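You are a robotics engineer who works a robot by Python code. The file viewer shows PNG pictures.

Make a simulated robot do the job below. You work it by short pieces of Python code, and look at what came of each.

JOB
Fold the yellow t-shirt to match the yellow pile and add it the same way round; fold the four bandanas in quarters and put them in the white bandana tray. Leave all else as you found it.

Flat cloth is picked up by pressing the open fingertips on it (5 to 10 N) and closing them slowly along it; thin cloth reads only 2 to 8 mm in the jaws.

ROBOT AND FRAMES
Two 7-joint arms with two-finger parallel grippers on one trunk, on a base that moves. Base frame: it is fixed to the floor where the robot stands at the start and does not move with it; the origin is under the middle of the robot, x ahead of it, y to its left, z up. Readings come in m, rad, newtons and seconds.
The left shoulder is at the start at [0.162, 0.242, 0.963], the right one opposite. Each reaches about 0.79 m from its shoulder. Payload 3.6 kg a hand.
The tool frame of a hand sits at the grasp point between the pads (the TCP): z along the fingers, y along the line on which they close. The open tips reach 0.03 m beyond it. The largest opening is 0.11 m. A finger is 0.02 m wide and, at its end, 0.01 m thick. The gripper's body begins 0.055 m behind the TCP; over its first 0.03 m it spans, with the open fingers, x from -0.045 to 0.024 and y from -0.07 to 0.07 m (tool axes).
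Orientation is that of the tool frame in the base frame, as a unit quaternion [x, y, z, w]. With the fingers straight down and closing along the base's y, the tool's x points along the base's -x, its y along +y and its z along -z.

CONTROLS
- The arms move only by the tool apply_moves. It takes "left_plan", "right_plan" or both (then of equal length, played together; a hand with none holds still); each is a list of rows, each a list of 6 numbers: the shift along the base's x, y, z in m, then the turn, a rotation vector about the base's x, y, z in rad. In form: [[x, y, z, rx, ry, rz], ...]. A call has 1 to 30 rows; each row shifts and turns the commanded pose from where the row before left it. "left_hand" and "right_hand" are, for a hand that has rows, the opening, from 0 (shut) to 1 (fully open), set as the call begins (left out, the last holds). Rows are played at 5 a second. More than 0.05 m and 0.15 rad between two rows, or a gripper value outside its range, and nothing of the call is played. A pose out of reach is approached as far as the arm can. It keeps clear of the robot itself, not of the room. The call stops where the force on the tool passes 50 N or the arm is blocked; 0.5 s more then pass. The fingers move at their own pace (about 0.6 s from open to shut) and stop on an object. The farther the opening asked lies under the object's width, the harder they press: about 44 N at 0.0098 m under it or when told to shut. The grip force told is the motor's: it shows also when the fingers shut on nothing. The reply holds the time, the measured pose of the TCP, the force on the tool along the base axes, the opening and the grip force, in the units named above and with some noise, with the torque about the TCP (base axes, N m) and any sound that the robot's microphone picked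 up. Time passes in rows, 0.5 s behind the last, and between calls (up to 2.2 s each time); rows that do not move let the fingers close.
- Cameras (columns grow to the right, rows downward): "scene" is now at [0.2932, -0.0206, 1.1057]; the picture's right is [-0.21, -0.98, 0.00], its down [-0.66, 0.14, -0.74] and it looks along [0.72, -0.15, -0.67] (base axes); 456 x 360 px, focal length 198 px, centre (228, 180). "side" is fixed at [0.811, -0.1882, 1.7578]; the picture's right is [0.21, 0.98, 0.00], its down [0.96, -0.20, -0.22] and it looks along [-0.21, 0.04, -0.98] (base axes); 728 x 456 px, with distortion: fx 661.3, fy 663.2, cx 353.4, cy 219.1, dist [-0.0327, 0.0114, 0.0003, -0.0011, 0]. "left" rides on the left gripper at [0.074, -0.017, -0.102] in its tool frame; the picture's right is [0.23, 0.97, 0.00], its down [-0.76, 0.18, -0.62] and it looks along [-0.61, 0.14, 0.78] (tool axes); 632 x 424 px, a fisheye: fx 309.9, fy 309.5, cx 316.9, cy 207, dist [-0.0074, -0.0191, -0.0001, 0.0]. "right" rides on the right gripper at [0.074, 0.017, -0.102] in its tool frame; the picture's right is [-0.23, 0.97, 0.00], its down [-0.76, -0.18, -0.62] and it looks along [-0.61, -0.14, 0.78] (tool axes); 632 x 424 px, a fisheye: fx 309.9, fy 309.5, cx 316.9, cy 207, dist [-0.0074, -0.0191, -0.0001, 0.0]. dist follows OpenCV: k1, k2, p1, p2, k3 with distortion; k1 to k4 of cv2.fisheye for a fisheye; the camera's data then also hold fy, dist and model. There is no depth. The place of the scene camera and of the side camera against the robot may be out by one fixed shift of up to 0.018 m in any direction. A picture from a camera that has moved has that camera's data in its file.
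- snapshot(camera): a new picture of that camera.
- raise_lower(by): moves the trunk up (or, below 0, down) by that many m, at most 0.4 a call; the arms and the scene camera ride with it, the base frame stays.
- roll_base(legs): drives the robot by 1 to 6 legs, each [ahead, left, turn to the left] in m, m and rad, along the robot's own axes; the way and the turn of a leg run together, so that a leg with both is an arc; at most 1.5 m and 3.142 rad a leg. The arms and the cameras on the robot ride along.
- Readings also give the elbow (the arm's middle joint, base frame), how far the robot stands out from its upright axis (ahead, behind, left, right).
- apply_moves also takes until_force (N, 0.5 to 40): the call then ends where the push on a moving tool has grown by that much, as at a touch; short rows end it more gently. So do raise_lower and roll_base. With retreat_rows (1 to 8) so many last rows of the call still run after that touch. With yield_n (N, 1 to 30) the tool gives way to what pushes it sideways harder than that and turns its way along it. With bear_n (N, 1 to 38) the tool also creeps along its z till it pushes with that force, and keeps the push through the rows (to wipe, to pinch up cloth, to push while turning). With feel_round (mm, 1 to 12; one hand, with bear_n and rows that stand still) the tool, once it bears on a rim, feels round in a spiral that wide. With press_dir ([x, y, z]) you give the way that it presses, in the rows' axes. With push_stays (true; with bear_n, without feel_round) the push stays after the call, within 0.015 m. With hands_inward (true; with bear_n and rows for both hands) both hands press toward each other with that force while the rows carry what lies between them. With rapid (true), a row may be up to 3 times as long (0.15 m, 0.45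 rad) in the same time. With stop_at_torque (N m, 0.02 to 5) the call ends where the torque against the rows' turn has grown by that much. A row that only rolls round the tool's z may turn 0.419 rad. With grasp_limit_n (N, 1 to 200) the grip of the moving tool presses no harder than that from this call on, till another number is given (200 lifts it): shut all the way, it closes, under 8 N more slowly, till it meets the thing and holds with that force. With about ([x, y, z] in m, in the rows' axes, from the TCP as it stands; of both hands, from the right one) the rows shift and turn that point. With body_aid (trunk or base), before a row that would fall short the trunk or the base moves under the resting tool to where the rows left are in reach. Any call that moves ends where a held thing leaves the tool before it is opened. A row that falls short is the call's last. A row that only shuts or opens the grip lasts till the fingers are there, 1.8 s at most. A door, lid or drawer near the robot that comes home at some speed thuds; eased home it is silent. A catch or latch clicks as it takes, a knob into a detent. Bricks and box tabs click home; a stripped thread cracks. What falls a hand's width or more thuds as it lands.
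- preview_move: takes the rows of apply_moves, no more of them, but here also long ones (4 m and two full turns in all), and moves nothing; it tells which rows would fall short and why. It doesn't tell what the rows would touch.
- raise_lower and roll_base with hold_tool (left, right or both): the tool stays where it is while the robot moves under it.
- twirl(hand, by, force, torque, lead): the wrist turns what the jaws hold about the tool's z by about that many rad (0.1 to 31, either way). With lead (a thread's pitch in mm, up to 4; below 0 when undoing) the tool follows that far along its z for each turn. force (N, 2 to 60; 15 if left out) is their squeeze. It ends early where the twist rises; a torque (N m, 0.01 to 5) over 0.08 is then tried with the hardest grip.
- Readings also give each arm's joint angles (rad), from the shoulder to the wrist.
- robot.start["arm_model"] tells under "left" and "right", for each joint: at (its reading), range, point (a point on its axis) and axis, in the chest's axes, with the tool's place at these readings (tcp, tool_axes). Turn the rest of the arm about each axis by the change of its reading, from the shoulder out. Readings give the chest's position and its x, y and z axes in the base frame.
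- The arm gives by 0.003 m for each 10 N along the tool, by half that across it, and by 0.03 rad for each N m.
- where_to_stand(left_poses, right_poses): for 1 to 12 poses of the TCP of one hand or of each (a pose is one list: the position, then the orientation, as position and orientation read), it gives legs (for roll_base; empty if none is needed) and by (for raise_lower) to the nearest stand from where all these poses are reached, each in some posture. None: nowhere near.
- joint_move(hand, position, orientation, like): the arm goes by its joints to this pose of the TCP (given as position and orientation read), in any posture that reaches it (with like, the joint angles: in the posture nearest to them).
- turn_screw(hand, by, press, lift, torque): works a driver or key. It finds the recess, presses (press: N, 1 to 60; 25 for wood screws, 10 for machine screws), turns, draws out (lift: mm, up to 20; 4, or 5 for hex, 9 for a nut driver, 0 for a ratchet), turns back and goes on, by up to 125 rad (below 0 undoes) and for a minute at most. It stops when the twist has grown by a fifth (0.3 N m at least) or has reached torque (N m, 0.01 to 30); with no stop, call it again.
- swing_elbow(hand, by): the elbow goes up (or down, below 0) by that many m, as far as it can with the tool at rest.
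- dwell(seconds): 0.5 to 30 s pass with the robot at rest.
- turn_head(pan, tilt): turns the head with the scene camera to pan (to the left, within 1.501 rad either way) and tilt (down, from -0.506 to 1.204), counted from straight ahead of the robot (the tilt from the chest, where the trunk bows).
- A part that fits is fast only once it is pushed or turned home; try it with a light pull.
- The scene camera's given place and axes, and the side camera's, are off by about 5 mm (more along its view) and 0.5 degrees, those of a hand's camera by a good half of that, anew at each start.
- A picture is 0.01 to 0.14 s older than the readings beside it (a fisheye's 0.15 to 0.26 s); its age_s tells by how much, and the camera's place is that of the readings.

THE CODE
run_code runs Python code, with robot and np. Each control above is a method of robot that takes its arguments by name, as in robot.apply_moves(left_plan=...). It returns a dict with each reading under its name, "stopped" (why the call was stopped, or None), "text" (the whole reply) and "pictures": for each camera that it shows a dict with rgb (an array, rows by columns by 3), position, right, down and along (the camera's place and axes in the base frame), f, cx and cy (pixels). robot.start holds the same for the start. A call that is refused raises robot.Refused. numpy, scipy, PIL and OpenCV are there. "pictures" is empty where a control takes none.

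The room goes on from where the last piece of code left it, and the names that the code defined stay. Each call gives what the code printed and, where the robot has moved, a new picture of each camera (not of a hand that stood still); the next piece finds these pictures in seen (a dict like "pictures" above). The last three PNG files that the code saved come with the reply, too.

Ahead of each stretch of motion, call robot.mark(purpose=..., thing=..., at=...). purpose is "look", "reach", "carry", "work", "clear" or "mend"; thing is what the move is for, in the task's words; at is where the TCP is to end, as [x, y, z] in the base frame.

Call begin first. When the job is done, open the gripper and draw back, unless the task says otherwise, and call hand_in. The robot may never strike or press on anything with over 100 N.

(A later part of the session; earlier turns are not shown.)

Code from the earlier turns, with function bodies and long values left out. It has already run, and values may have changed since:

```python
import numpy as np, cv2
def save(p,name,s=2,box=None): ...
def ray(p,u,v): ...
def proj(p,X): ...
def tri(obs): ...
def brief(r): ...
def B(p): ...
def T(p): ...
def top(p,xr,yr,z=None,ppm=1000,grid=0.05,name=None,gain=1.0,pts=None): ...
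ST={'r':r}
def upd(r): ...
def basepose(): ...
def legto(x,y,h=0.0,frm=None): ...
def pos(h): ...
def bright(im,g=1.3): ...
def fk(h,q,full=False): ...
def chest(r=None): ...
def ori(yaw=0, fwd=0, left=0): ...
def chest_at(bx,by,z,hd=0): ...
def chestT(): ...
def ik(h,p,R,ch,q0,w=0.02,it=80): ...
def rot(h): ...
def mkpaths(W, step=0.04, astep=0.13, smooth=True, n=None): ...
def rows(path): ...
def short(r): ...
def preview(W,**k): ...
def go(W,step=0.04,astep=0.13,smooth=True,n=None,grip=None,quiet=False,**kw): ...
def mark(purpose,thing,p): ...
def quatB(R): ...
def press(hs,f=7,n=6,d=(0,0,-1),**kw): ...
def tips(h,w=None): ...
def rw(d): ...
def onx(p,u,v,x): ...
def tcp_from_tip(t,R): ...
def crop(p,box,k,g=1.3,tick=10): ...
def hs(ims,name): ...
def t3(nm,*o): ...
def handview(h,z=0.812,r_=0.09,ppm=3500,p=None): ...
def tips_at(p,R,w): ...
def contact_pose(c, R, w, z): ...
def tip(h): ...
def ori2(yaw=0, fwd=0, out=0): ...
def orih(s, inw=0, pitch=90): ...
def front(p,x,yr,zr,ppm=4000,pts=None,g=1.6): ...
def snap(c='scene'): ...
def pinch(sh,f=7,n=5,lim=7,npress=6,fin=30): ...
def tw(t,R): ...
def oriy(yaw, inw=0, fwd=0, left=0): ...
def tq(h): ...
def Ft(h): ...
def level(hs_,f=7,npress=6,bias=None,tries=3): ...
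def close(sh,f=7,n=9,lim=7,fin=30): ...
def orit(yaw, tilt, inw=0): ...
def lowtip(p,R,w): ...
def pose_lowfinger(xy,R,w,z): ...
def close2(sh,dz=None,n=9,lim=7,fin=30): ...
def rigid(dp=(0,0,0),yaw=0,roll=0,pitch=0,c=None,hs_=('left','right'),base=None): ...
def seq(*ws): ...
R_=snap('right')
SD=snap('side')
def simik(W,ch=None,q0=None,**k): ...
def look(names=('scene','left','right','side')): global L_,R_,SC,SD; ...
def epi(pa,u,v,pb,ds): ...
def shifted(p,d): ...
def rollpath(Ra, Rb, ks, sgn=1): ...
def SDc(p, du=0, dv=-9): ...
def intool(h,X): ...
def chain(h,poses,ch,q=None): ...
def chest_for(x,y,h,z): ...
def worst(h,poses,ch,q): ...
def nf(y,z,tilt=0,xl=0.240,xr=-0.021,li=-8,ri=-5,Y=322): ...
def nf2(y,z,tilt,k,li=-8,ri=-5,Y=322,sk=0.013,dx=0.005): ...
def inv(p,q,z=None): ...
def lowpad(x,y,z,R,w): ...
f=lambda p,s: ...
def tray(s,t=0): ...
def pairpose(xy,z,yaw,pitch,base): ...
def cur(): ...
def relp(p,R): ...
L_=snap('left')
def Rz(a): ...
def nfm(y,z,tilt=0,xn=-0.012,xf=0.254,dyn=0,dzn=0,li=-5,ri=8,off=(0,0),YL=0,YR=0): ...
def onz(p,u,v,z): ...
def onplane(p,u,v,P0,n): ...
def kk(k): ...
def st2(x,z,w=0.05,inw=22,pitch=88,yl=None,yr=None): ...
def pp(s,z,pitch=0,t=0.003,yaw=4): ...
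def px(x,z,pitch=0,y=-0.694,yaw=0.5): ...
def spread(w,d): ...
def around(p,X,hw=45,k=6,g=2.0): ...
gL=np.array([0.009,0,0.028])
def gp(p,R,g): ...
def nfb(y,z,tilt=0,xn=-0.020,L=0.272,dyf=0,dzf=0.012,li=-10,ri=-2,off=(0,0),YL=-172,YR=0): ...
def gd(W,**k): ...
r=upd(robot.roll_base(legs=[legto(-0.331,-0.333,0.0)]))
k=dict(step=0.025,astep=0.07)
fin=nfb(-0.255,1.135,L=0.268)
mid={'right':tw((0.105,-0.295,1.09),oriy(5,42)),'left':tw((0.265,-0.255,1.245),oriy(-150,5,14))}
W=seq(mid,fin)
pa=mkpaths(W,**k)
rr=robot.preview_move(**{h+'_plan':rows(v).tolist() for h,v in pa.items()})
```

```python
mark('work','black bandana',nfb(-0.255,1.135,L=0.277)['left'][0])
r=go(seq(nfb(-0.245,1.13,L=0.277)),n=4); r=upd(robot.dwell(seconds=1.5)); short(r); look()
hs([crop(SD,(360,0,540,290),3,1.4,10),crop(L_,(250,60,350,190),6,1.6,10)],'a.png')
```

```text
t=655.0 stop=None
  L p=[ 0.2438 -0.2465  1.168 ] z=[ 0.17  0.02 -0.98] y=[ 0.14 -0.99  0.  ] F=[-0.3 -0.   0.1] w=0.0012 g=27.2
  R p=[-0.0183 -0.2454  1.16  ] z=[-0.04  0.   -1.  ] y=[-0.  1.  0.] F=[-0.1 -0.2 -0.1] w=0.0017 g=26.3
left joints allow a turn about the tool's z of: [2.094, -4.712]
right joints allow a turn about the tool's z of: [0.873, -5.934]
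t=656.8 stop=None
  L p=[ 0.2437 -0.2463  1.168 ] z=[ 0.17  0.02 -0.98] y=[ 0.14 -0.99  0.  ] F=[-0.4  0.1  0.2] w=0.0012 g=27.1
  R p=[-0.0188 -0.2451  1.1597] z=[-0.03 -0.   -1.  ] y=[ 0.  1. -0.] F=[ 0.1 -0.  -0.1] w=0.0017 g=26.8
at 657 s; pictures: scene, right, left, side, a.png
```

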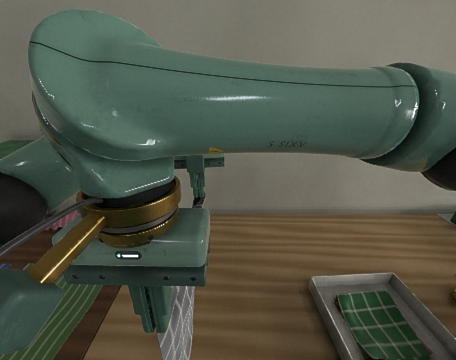

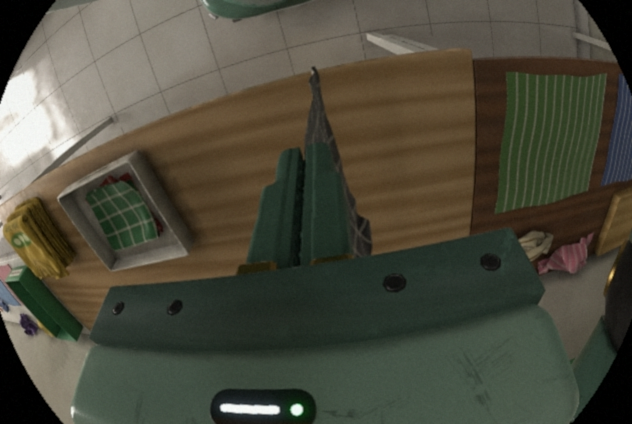

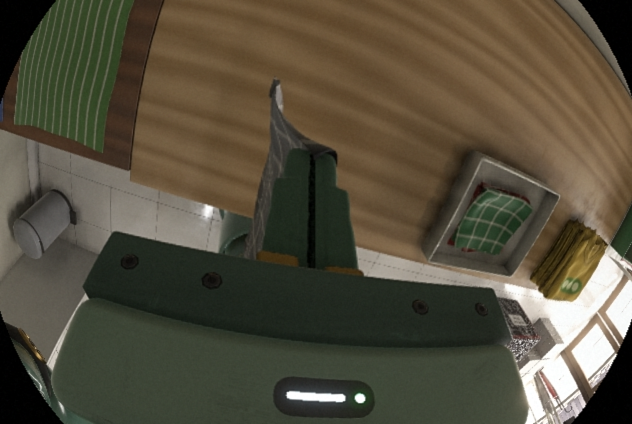

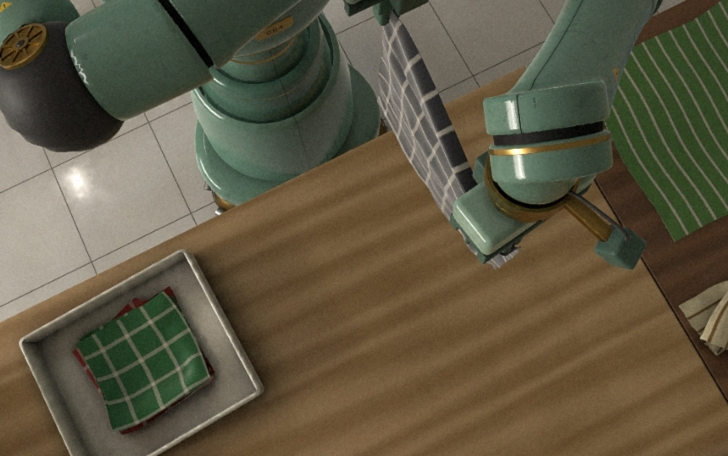

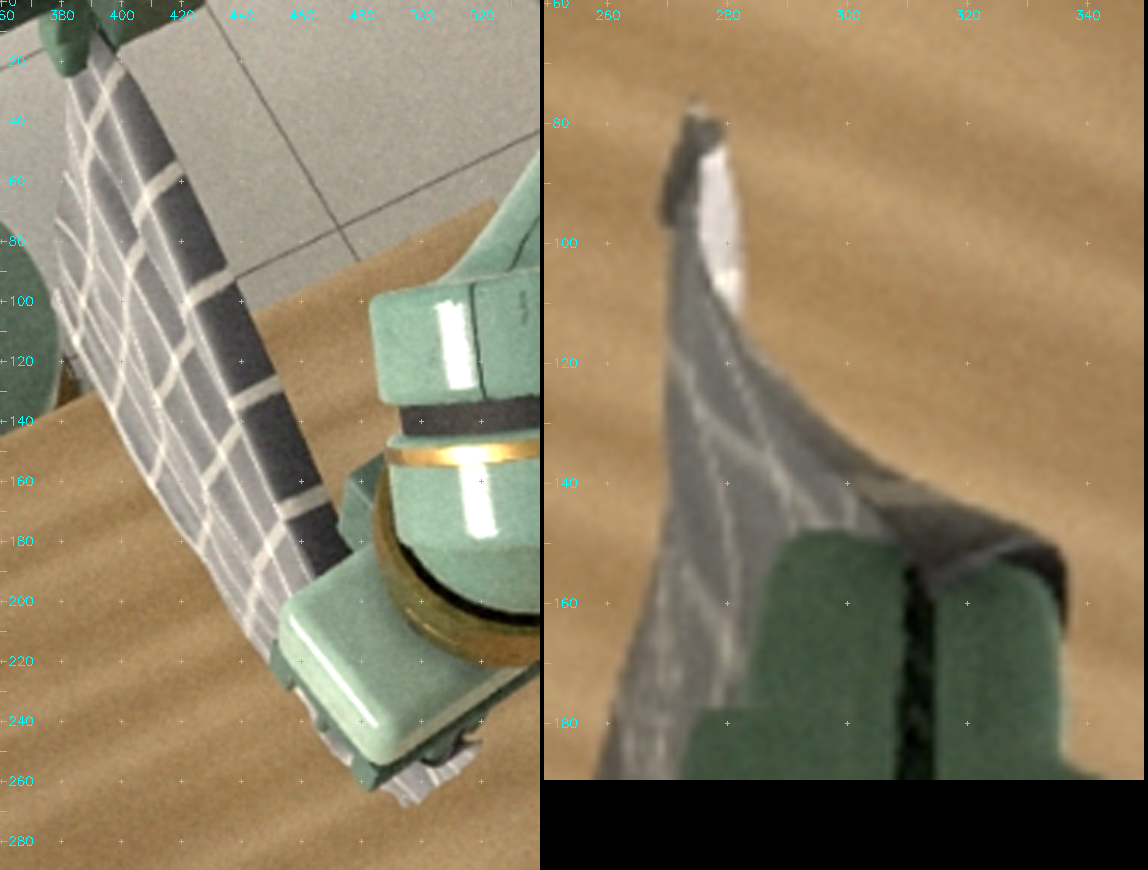

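```python
def nfb(y,z,tilt=0,xn=-0.020,L=0.277,dyf=0,dzf=0.012,fw=10,ri=-2,off=(0,0),YL=-232,YR=0):
    Rl=oriy(YL,0,fw,tilt); G=np.array([xn+L+off[0],y+dyf+off[1],z])
    G=G-dzf*oriy(0,0,0,tilt)[:,2]
    return {'left':(G-Rl@gL,Rl),'right':tw((xn+off[0],y+off[1],z),oriy(YR,ri,0,tilt))}
W=seq(nfb(-0.238,1.122,L=0.276,xn=-0.024)); k=dict(step=0.02,astep=0.11); preview(W,**k); print(gd(W,**k))
mark('work','black bandana',W['left'][-1][0])
r=go(W,**k); r=upd(robot.dwell(seconds=2.0)); short(r); look()
hs([crop(SD,(360,0,560,290),3,1.4,10),crop(L_,(230,50,380,200),5,1.6,10)],'a.png')
```

```text
rows 10 every row is in reach
[0.267 0.267 0.267 0.267 0.268 0.267 0.267 0.267 0.267 0.266 0.266]
t=659.3 stop=None
  L p=[ 0.2422 -0.2309  1.1611] z=[ 0.18 -0.   -0.98] y=[-0.78 -0.62 -0.14] F=[ 0.1  0.3 -0.1] w=0.0012 g=27.4
  R p=[-0.0228 -0.2378  1.152 ] z=[-0.03 -0.   -1.  ] y=[ 0.  1. -0.] F=[-0.4  0.  -0.3] w=0.0017 g=26.9
left joints allow a turn about the tool's z of: [1.047, -5.934]
right joints allow a turn about the tool's z of: [1.047, -5.934]
t=661.8 stop=None
  L p=[ 0.2414 -0.2318  1.161 ] z=[ 0.18 -0.01 -0.98] y=[-0.78 -0.62 -0.14] F=[ 0.3 -0.1  0.1] w=0.0012 g=27.3
  R p=[-0.0231 -0.2379  1.1515] z=[-0.03 -0.   -1.  ] y=[ 0.  1. -0.] F=[-0.5  0.  -0.5] w=0.0017 g=26.7
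at 662 s; pictures: scene, right, left, side, a.png
```

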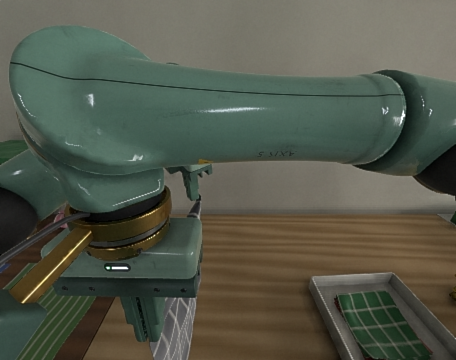

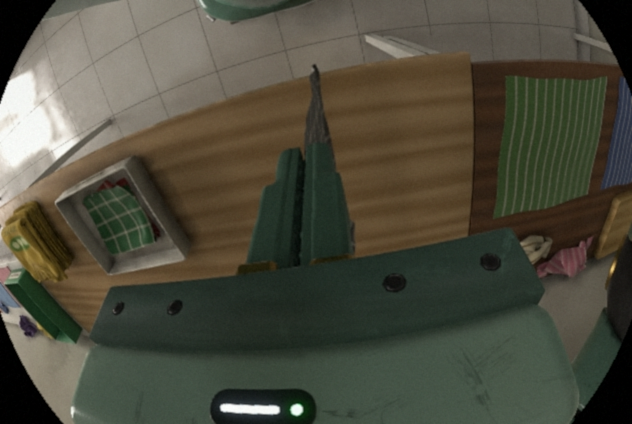

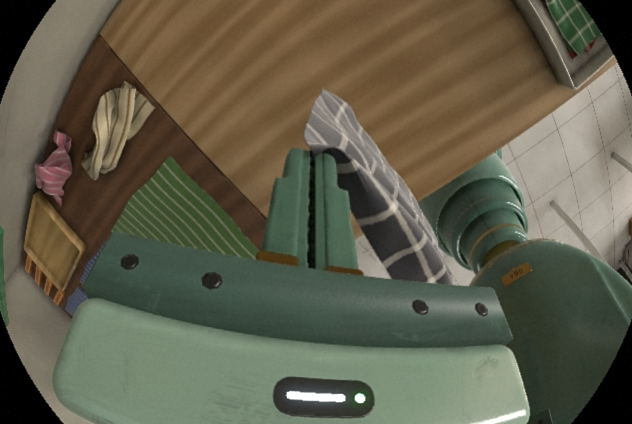

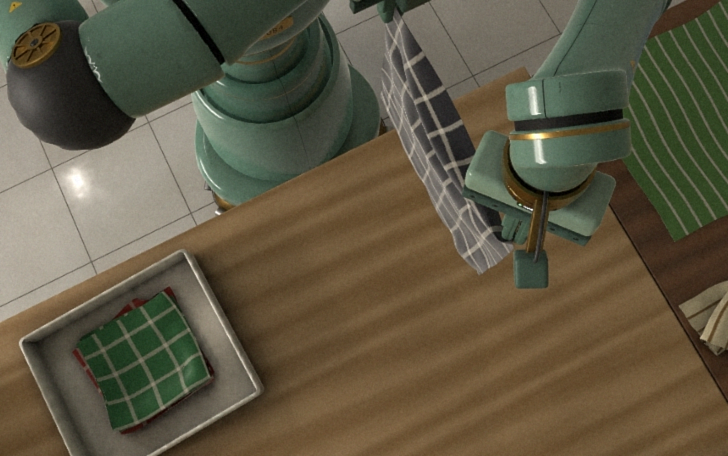

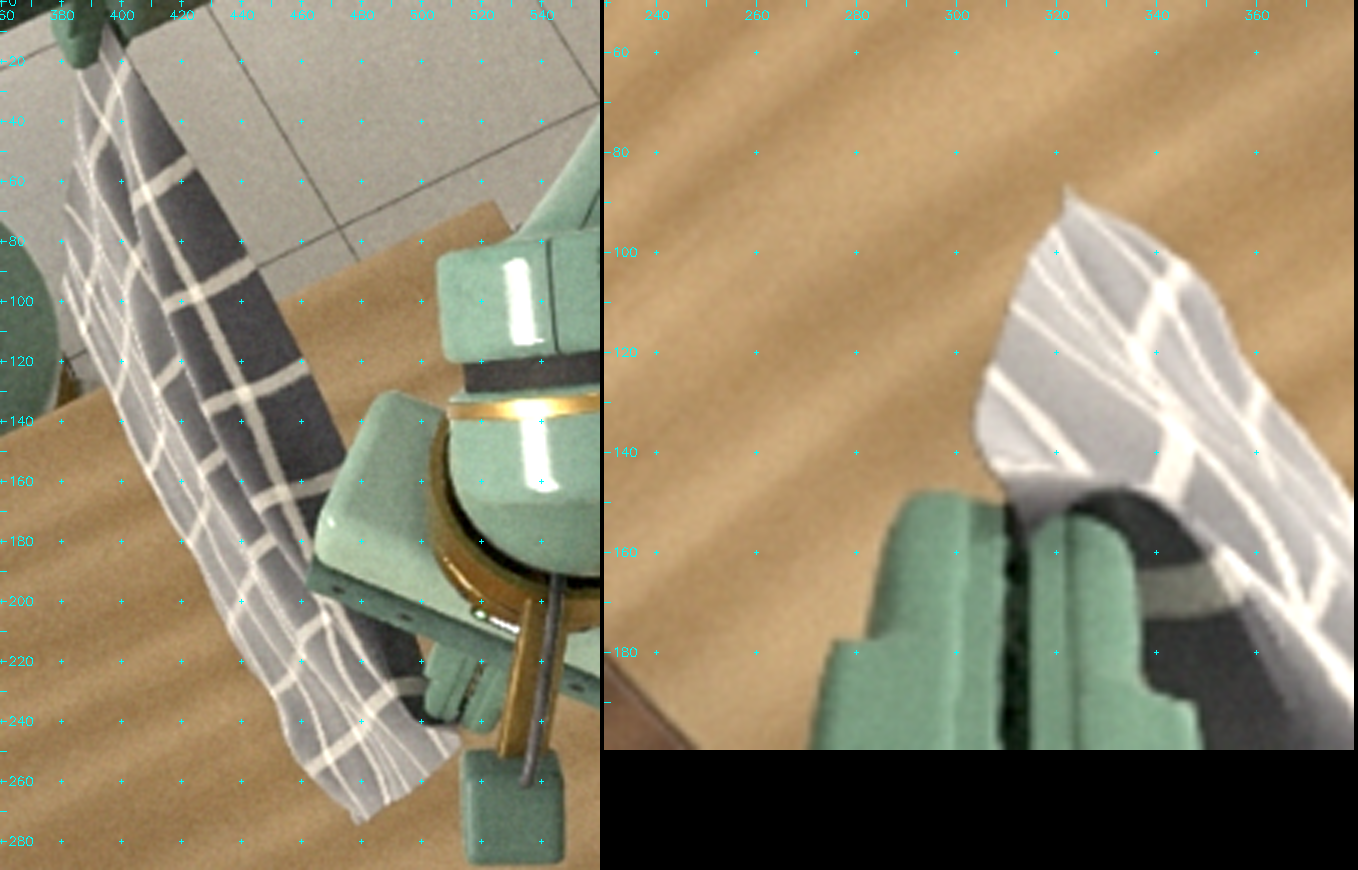

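```python
t3('near',(R_,314.5,65),(SD,380.5,92)); t3('far',(L_,322,87),(SD,480,274))
for z in (0.83,0.84,0.85): print(z,onz(R_,314.5,65,z),onz(L_,322,87,z),onz(SD,480,274,z),onz(SD,380.5,92,z))
kw=dict(L=0.278,xn=-0.024)
W=seq(nfb(-0.232,1.10,**kw),nfb(-0.243,1.08,**kw),nfb(-0.343,0.989,-1,**kw),nfb(-0.443,0.904,-4,**kw),nfb(-0.393,0.914,-10,**kw),nfb(-0.333,0.89,-20,**kw),nfb(-0.293,0.85,-30,**kw),nfb(-0.272,0.821,-35,**kw))
preview(W,step=0.025,astep=0.08)
```

```text
near [-0.025  -0.2333  0.8812] [0.0053, 0.0053]
far [ 0.2604 -0.217   0.8339] [0.0061, 0.0061]
0.83 [-0.0188 -0.241   0.83  ] [ 0.2543 -0.2145  0.83  ] [ 0.2661 -0.2179  0.83  ] [-0.0412 -0.2165  0.83  ]
0.84 [-0.0205 -0.2404  0.84  ] [ 0.2549 -0.2161  0.84  ] [ 0.2664 -0.2203  0.84  ] [-0.0375 -0.2189  0.84  ]
0.85 [-0.0222 -0.2398  0.85  ] [ 0.2554 -0.2177  0.85  ] [ 0.2667 -0.2226  0.85  ] [-0.0339 -0.2212  0.85  ]
rows 22 left hand would fall short: row 22 (row 22: joint 7 at its end (1 is at the shoulder); short by 0.018 m and 0.035 rad; another posture of the arm reaches the last pose; with body_aid the robot looks for a place from which the rows are in reach)
at 662 s; pictures: scene, side
```

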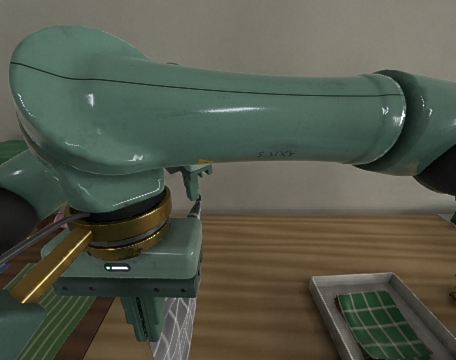

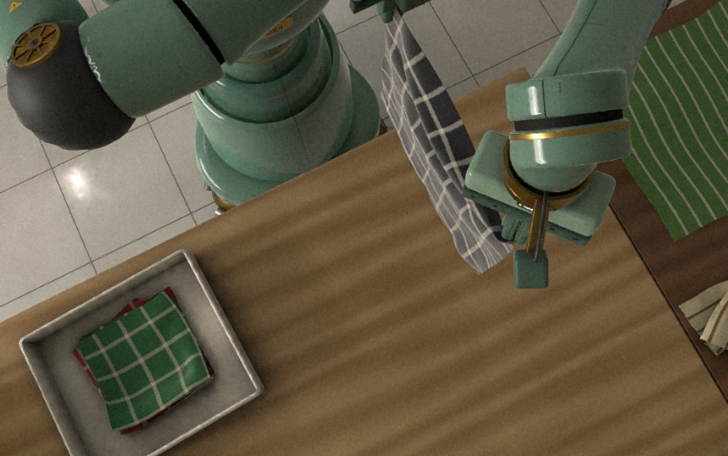

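```python
W=seq(nfb(-0.244,1.086,**kw),nfb(-0.344,0.994,-1,**kw),nfb(-0.446,0.906,-4,**kw))
k=dict(step=0.015,astep=0.06); pa=mkpaths(W,**k)
rr=robot.preview_move(**{h+'_plan':rows(v).tolist() for h,v in pa.items()}); print(len(pa['left'][0]),rr['text'])
if 'every row' in rr['text']:
    mark('work','black bandana',W['left'][-1][0])
    go(W,**k); upd(robot.dwell(seconds=0.5)); look()
    hs([top(L_,(-0.08,0.34),(-0.55,-0.15),ppm=1500),top(R_,(-0.08,0.34),(-0.55,-0.15),ppm=1500,gain=1.3)],'a.png')
    hs([top(SD,(-0.08,0.34),(-0.55,-0.15),ppm=1500,gain=1.3)],'b.png')
```

```text
22 every row is in reach
t=666.5 stop=None
  L p=[ 0.2436 -0.4353  0.9441] z=[ 0.17 -0.06 -0.98] y=[-0.78 -0.62 -0.1 ] F=[0.1 0.2 0.1] w=0.0012 g=26.8
  R p=[-0.0234 -0.4434  0.9364] z=[-0.03 -0.07 -1.  ] y=[ 0.    1.   -0.07] F=[-0.4  0.2 -0.2] w=0.0017 g=26.6
left joints allow a turn about the tool's z of: [0.349, -5.585]
right joints allow a turn about the tool's z of: [0.698, -5.934]
at 667 s; pictures: scene, right, left, side, a.png, b.png
```

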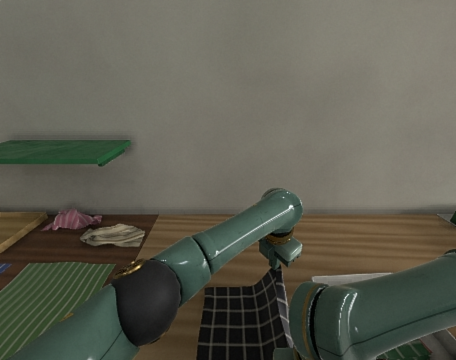

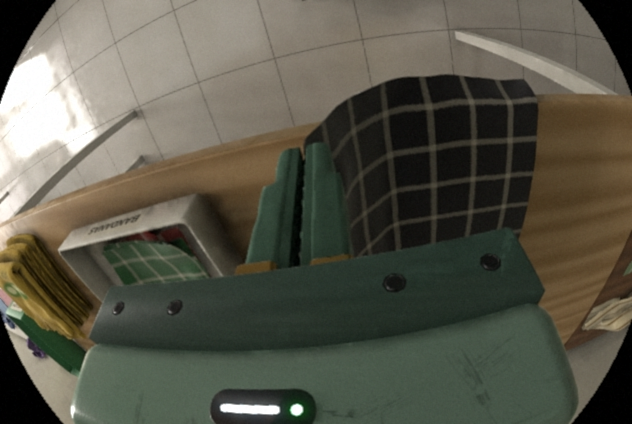

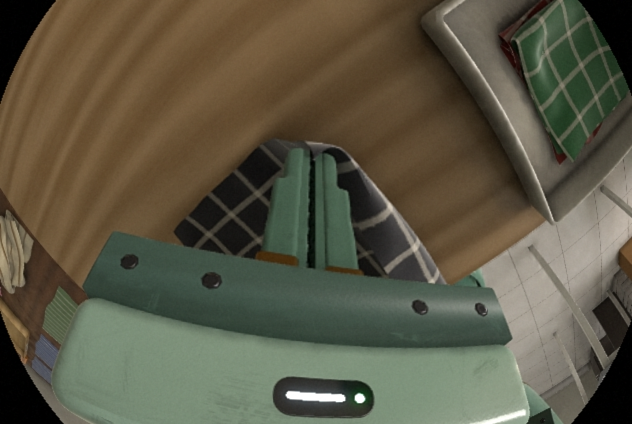

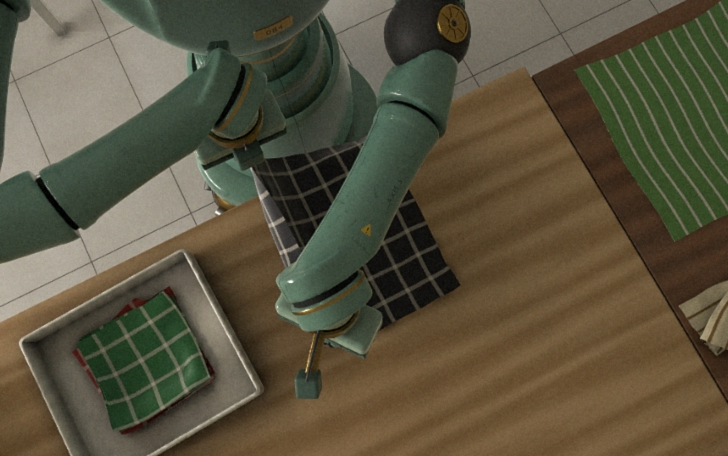

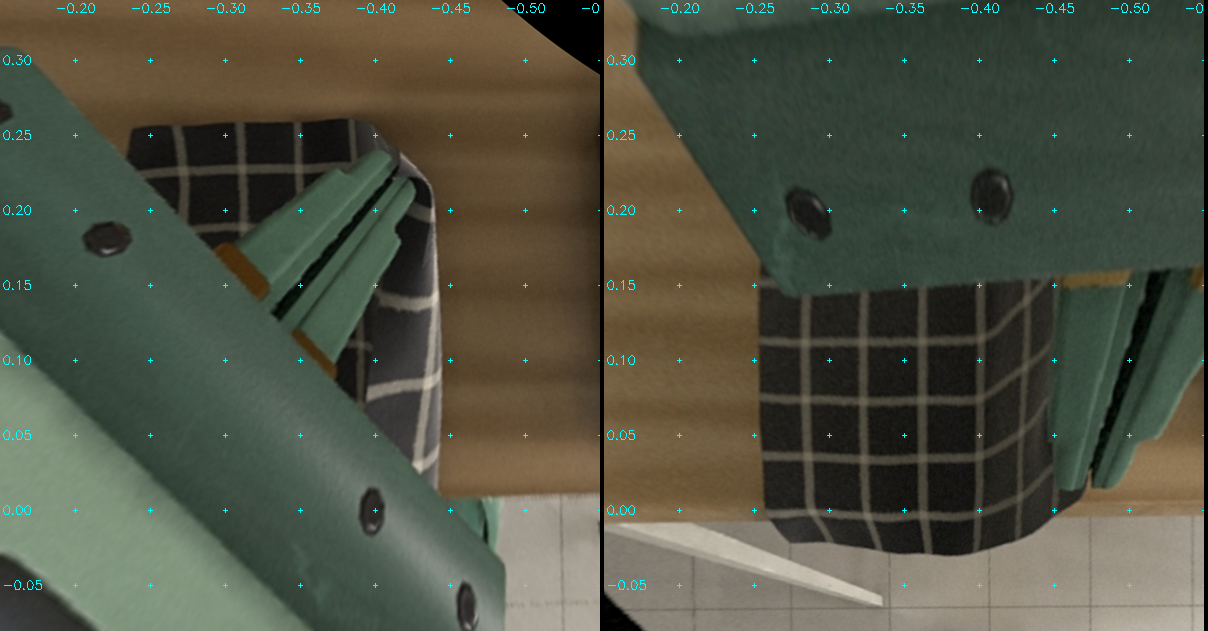

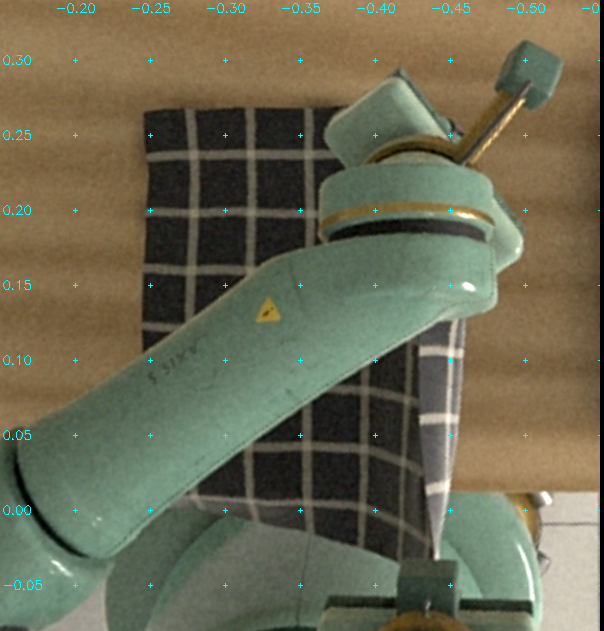

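```python
def nfc(y,z,tilt,k):
    Rl=oriy(-232+17*k,0,10,tilt*0.55); xn=-0.024+0.005*k
    G=np.array([xn+0.278,y+0.019*k,z])-(0.012-0.009*k)*oriy(0,0,0,tilt)[:,2]
    return {'left':(G-Rl@gL,Rl),'right':tw((xn,y,z),oriy(0,-2,0,tilt))}
W=seq(nfc(-0.396,0.914,-10,0.2),nfc(-0.335,0.889,-20,0.5),nfc(-0.295,0.849,-29,0.85),nfc(-0.274,0.821,-34,1))
k=dict(step=0.014,astep=0.05); pa=mkpaths(W,**k); print(gd(W,**k).max(),tips_at(*W['left'][-1],0.022)[:,2].min())
rr=robot.preview_move(**{h+'_plan':rows(v).tolist() for h,v in pa.items()}); print(len(pa['left'][0]),rr['text'])
if 'every row' in rr['text']:
    mark('work','black bandana',W['left'][-1][0])
    go(W,**k); upd(robot.dwell(seconds=0.5)); look()
    hs([top(L_,(-0.08,0.34),(-0.55,-0.15),ppm=1500,gain=1.4),top(R_,(-0.08,0.34),(-0.55,-0.15),ppm=1500,gain=1.6)],'a.png')
    hs([top(SD,(-0.08,0.34),(-0.55,-0.15),ppm=1500,gain=1.6)],'b.png')
```

```text
0.268 0.8120590473700038
18 every row is in reach
t=671.1 stop=None
  L p=[ 0.2471 -0.2396  0.8474] z=[ 0.18 -0.32 -0.93] y=[-0.59 -0.79  0.17] F=[ 0.3 -0.1  0.3] w=0.0012 g=27.5
  R p=[-0.0175 -0.2575  0.8454] z=[-0.03 -0.55 -0.83] y=[-0.    0.83 -0.55] F=[-0.4 -0.1 -0.3] w=0.0017 g=26.5
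left joints allow a turn about the tool's z of: [0.349, -5.585]
right joints allow a turn about the tool's z of: [0.349, -5.934]
at 672 s; pictures: scene, right, left, side, a.png, b.png
```

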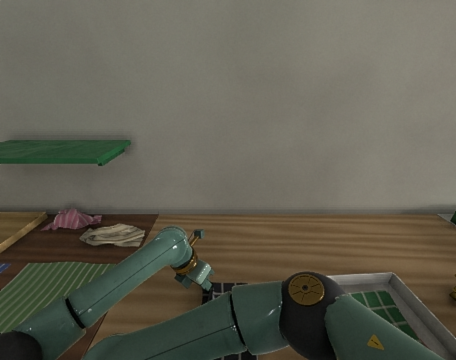

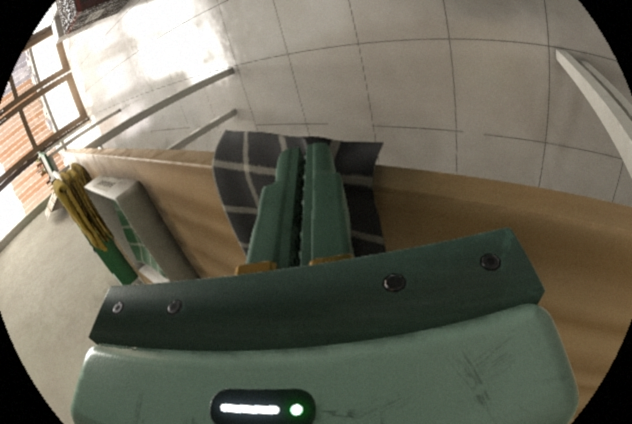

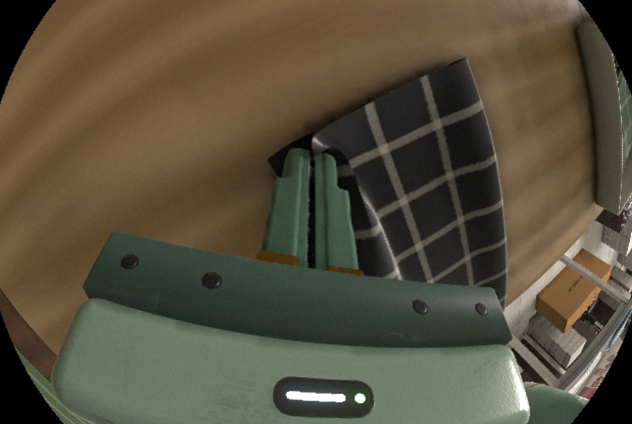

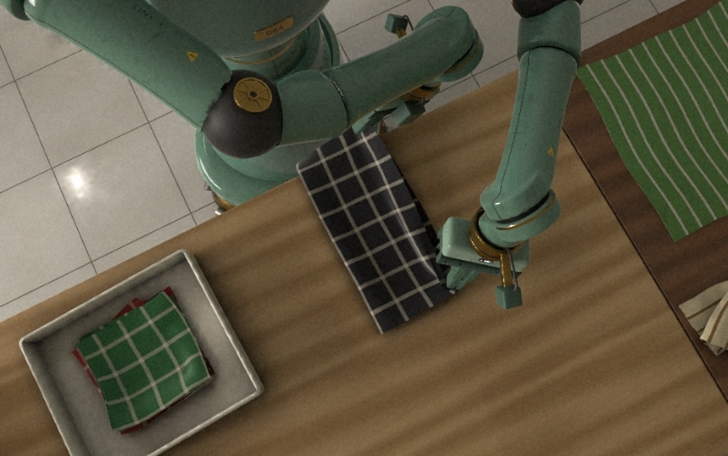

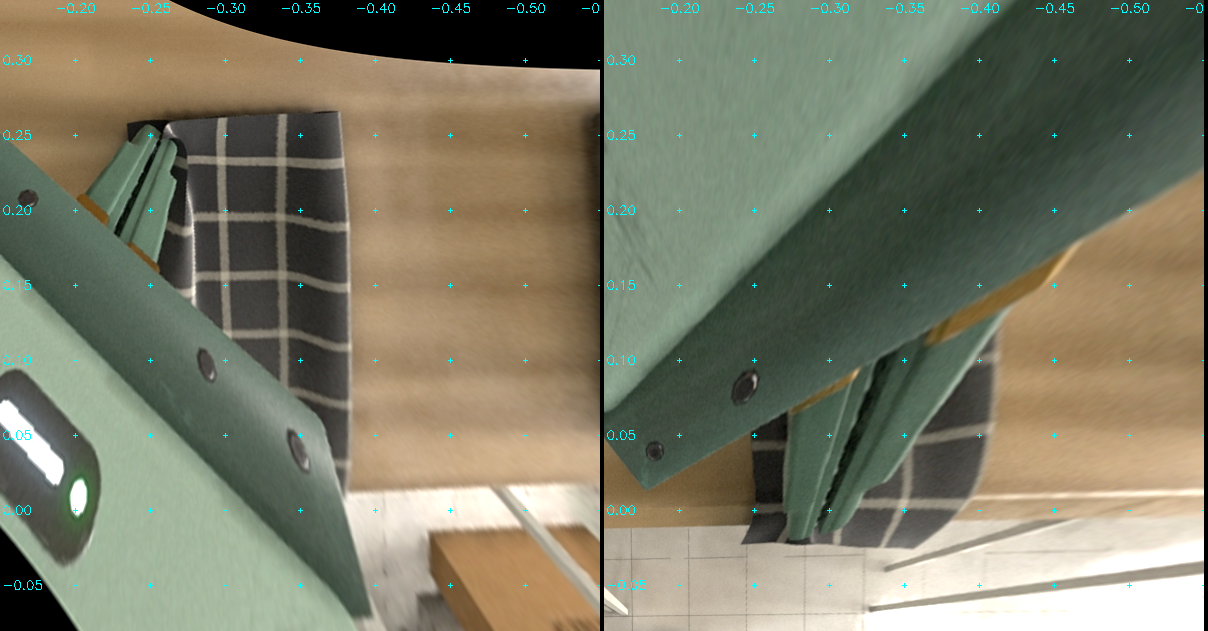

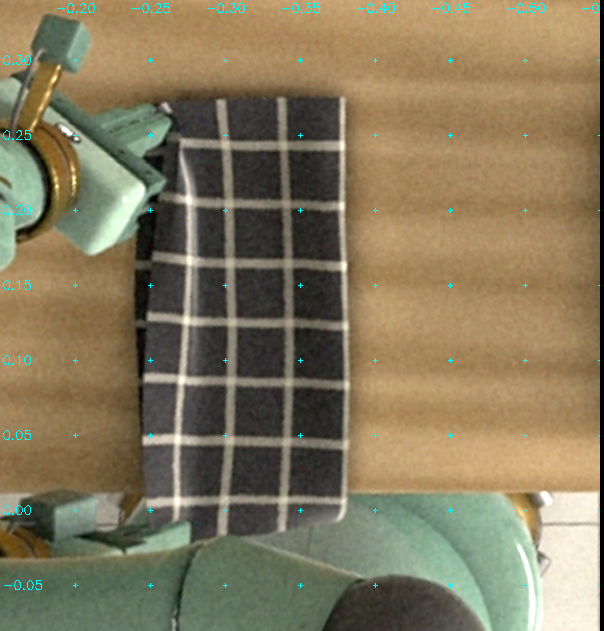

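```python
W=seq(nfc(-0.255,0.834,-28,1),nfc(-0.24,0.865,-18,1),nfc(-0.24,0.92,-3,1))
W['left']=[(p+np.array([0.004,0.0,0.004]),R) for p,R in W['left']]
k=dict(step=0.018,astep=0.09); pa=mkpaths(W,**k)
rr=robot.preview_move(**{h+'_plan':rows(v).tolist() for h,v in pa.items()}); print(len(pa['left'][0]),rr['text'])
if 'every row' in rr['text']:
    mark('clear','black bandana',W['left'][-1][0])
    upd(robot.apply_moves(left_plan=[[0]*6],right_plan=[[0]*6],left_hand=0.013/0.11,right_hand=0.2))
    go(W,**k); look()
    hs([top(L_,(-0.08,0.34),(-0.55,-0.15),ppm=1500,gain=1.4),top(R_,(-0.08,0.34),(-0.55,-0.15),ppm=1500,gain=1.6)],'a.png')
    hs([top(SD,(-0.08,0.34),(-0.55,-0.15),ppm=1500,gain=1.6)],'b.png')
```

```text
8 every row is in reach
t=674.2 stop=None
  L p=[ 0.2512 -0.2149  0.9526] z=[ 0.17 -0.03 -0.99] y=[-0.57 -0.82 -0.07] F=[0.3 0.3 0.3] w=0.0133 g=0.0
  R p=[-0.0183 -0.2376  0.9507] z=[-0.03 -0.05 -1.  ] y=[-0.    1.   -0.05] F=[-0.5  0.2 -0.5] w=0.0217 g=0.0
left joints allow a turn about the tool's z of: [0.873, -5.236]
right joints allow a turn about the tool's z of: [1.222, -5.934]
at 674 s; pictures: scene, right, left, side, a.png, b.png
```

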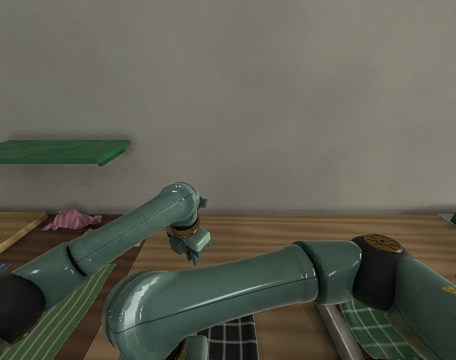

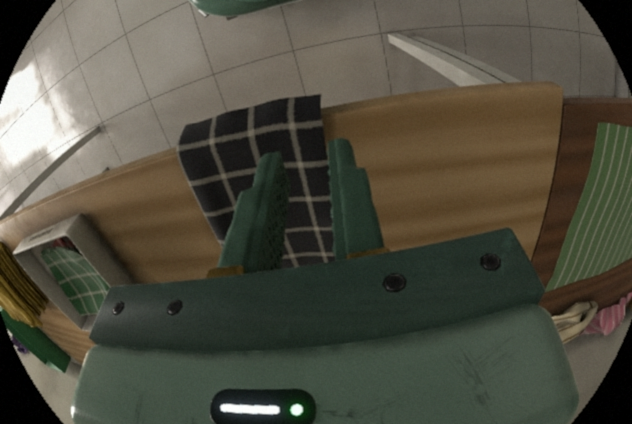

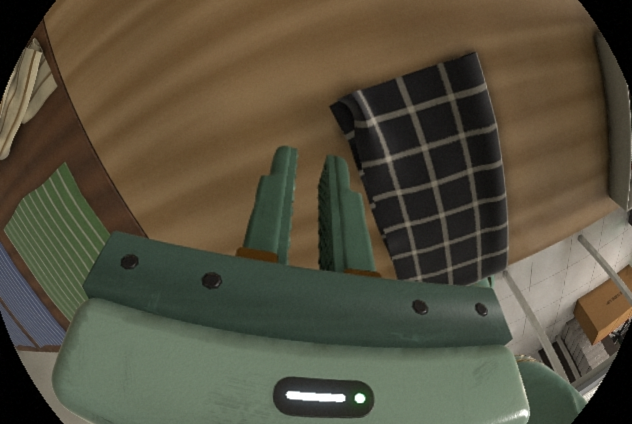

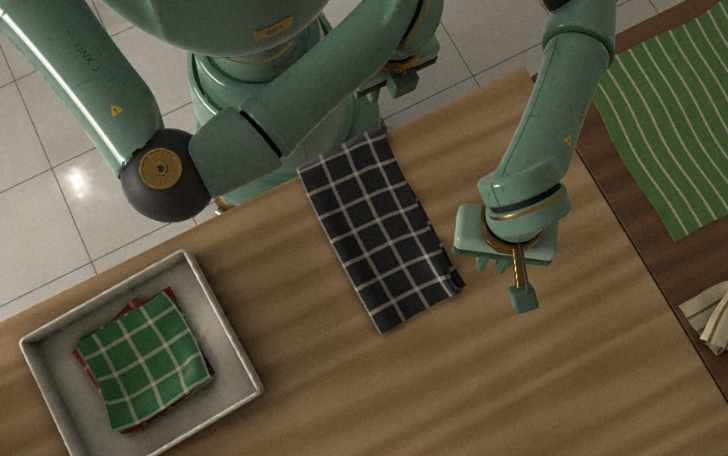

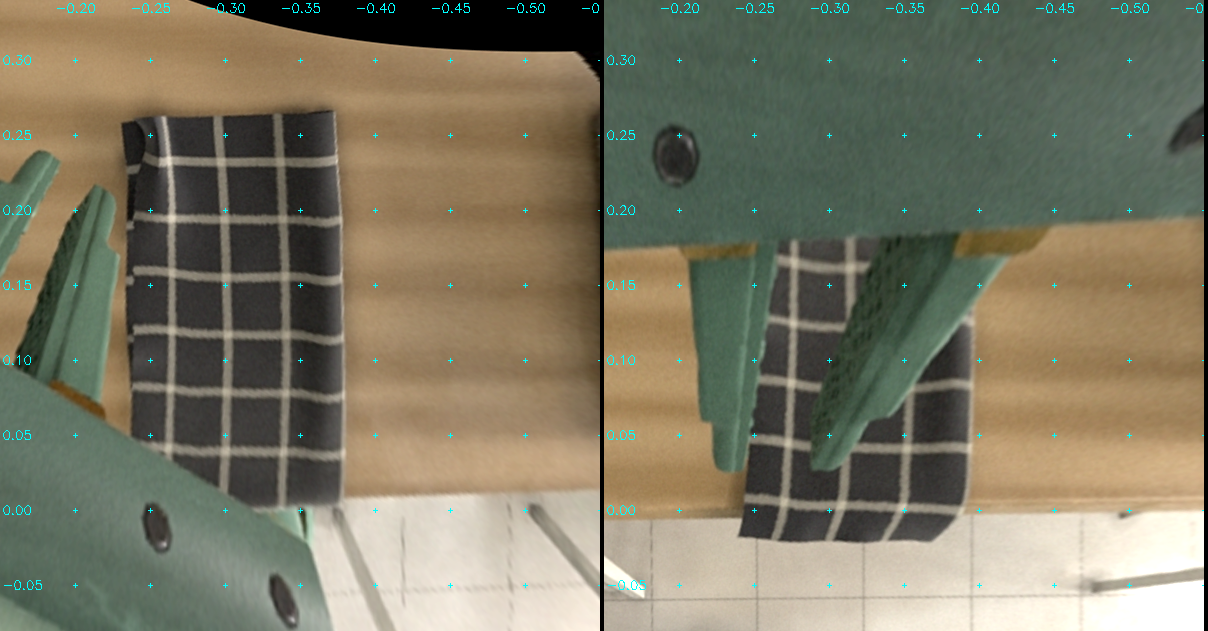

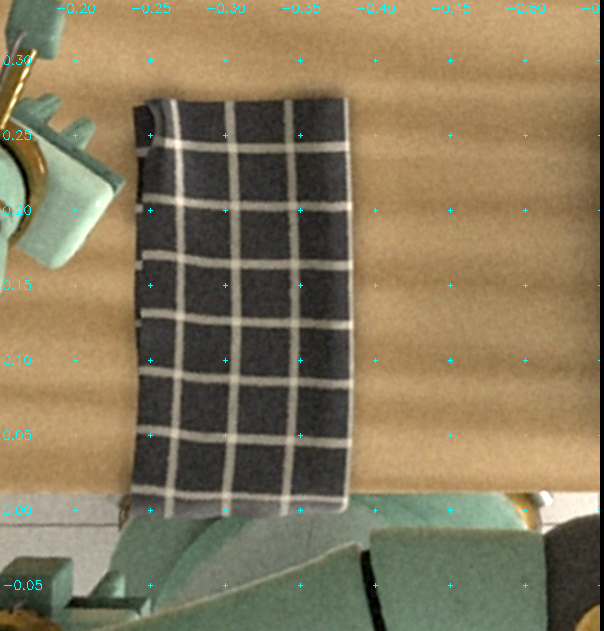

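```python
mark('reach','black bandana',(-0.073,-0.25,0.79))
r=upd(robot.roll_base(legs=[legto(-0.435,-0.312,0.0)])); print(basepose(),tip('left'),tip('right'))
yl_,yr_=-0.255,-0.367
m0={'right':tw((-0.07,-0.33,0.91),oriy(45,10,10)),'left':tw((0.09,-0.19,0.92),oriy(-150,8,15))}
m={'left':tw((0.0,-0.21,0.895),orih(1,20,45)),'right':tw((-0.05,-0.39,0.88),orih(-1,20,45))}
m2=st2(-0.05,0.83,pitch=78,yr=-0.38,yl=-0.24)
W=seq(m0,m,m2,st2(-0.045,0.791)); pa=mkpaths(W)
rr=robot.preview_move(**{h+'_plan':rows(v).tolist() for h,v in pa.items()}); print(len(pa['left'][0]),rr['text'])
if 'every row' in rr['text']:
    go(W,grip={'left':0.05,'right':0.05}); look()
    hs([crop(L_,(200,60,440,260),3,1.5,10),crop(R_,(190,60,430,260),3,1.8,10)],'a.png')
```

```text
[-0.4392 -0.3098 -0.0037] [ 0.1528 -0.2006  0.9227] [-0.1218 -0.2224  0.9207]
25 every row is in reach
t=681.6 stop=None
  L p=[-0.0734 -0.2441  0.793 ] z=[ 0.93 -0.38 -0.04] y=[ 0.04 -0.    1.  ] F=[-0.1  1.1  0.3] w=0.0502 g=0.1
  R p=[-0.0734 -0.3782  0.7924] z=[ 0.93  0.38 -0.03] y=[-0.04 -0.   -1.  ] F=[-1.1 -0.3 -0.2] w=0.0499 g=0.0
left joints allow a turn about the tool's z of: [4.538, -2.443]
right joints allow a turn about the tool's z of: [2.269, -4.538]
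at 682 s; pictures: scene, right, left, side, a.png
```

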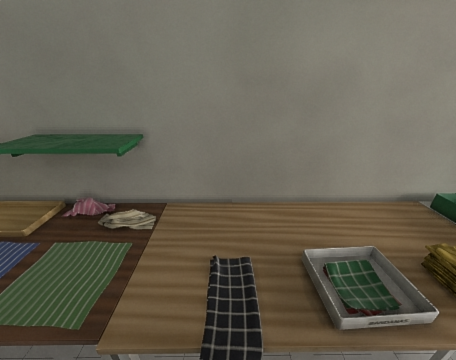

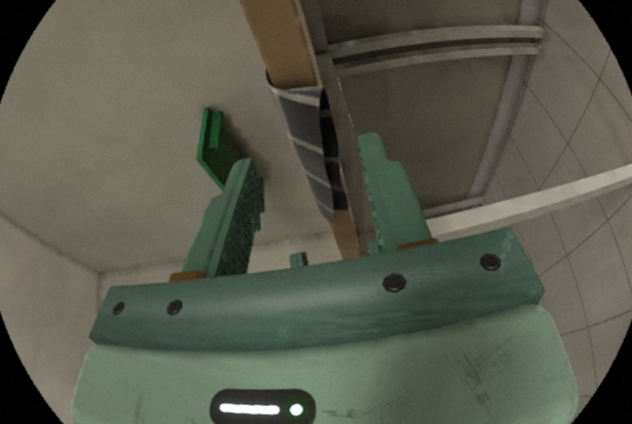

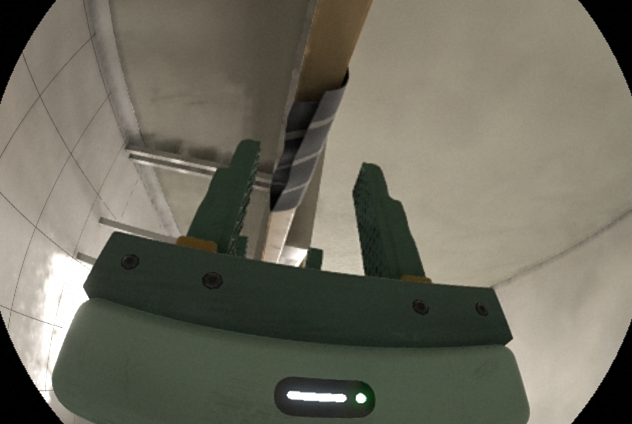

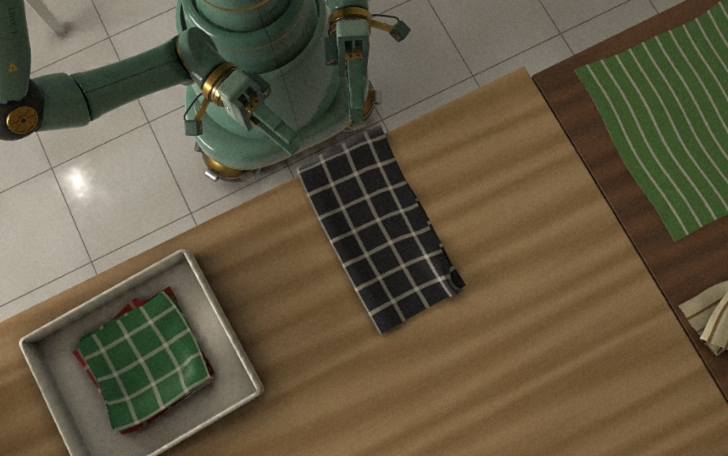

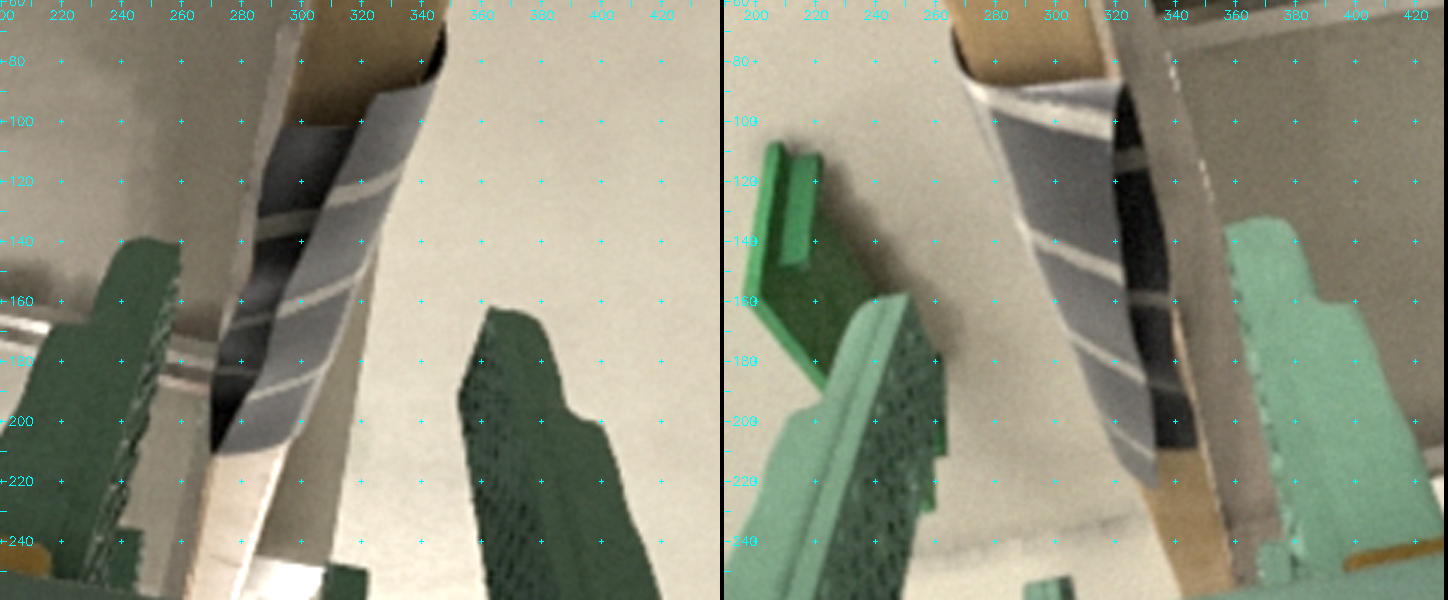

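```python
t3('fold',(L_,271,211),(R_,322,86)); t3('top c',(L_,324,91),(R_,334,222)); t3('bot c',(L_,293,101),(R_,347,209)); t3('bot l',(L_,285,136),(R_,342,190)); t3('bot l',(L_,276,168),(R_,338,160));t3('bot l',(L_,270,196),(R_,330,112))
t3('bend L',(L_,345,84),(R_,321,206)); t3('bend R',(L_,297,205),(R_,269,82))
```

```text
fold [-0.0101 -0.3833  0.7774] [0.0011, 0.0011]
top c [-0.0139 -0.2362  0.7946] [0.0011, 0.0011]
bot c [-0.0114 -0.2501  0.7802] [0.0012, 0.0012]
bot l [-0.0107 -0.2807  0.7799] [0.0014, 0.0014]
bot l [-0.0097 -0.3176  0.7775] [0.001, 0.001]
bot l [-0.0079 -0.3614  0.7756] [0.0002, 0.0002]
bend L [ 0.0027 -0.2405  0.8048] [0.0, 0.0]
bend R [ 0.0028 -0.3859  0.8025] [0.0017, 0.0017]
at 682 s; pictures: none, as the robot has not moved
```

```python
yl_,yr_=-0.259,-0.367
mark('reach','black bandana',st2(-0.002,0.809)['left'][0])
r=go(seq(st2(-0.02,0.791),st2(0.002,0.791),st2(-0.0005,0.797),st2(-0.004,0.805)),step=0.007,until_force=8,quiet=True)
if not r['stopped']:
    r=go(seq(st2(-0.005,0.810),st2(-0.002,0.812)),n=4,grip={'left':0.02,'right':0.02})
look(); hs([crop(L_,(200,60,440,260),3,1.6,10),crop(R_,(190,60,430,260),3,1.9,10)],'a.png')
```

```text
t=685.9 stop=None
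  L p=[-0.0293 -0.2483  0.8134] z=[ 0.93 -0.38 -0.03] y=[ 0.03 -0.    1.  ] F=[-0.4  1.2  0.1] w=0.022 g=0.1
  R p=[-0.0294 -0.3788  0.8129] z=[ 0.93  0.38 -0.03] y=[-0.03 -0.   -1.  ] F=[-1.   0.1 -0.4] w=0.0188 g=0.1
left joints allow a turn about the tool's z of: [4.538, -2.443]
right joints allow a turn about the tool's z of: [2.443, -4.538]
at 686 s; pictures: scene, right, left, side, a.png
```

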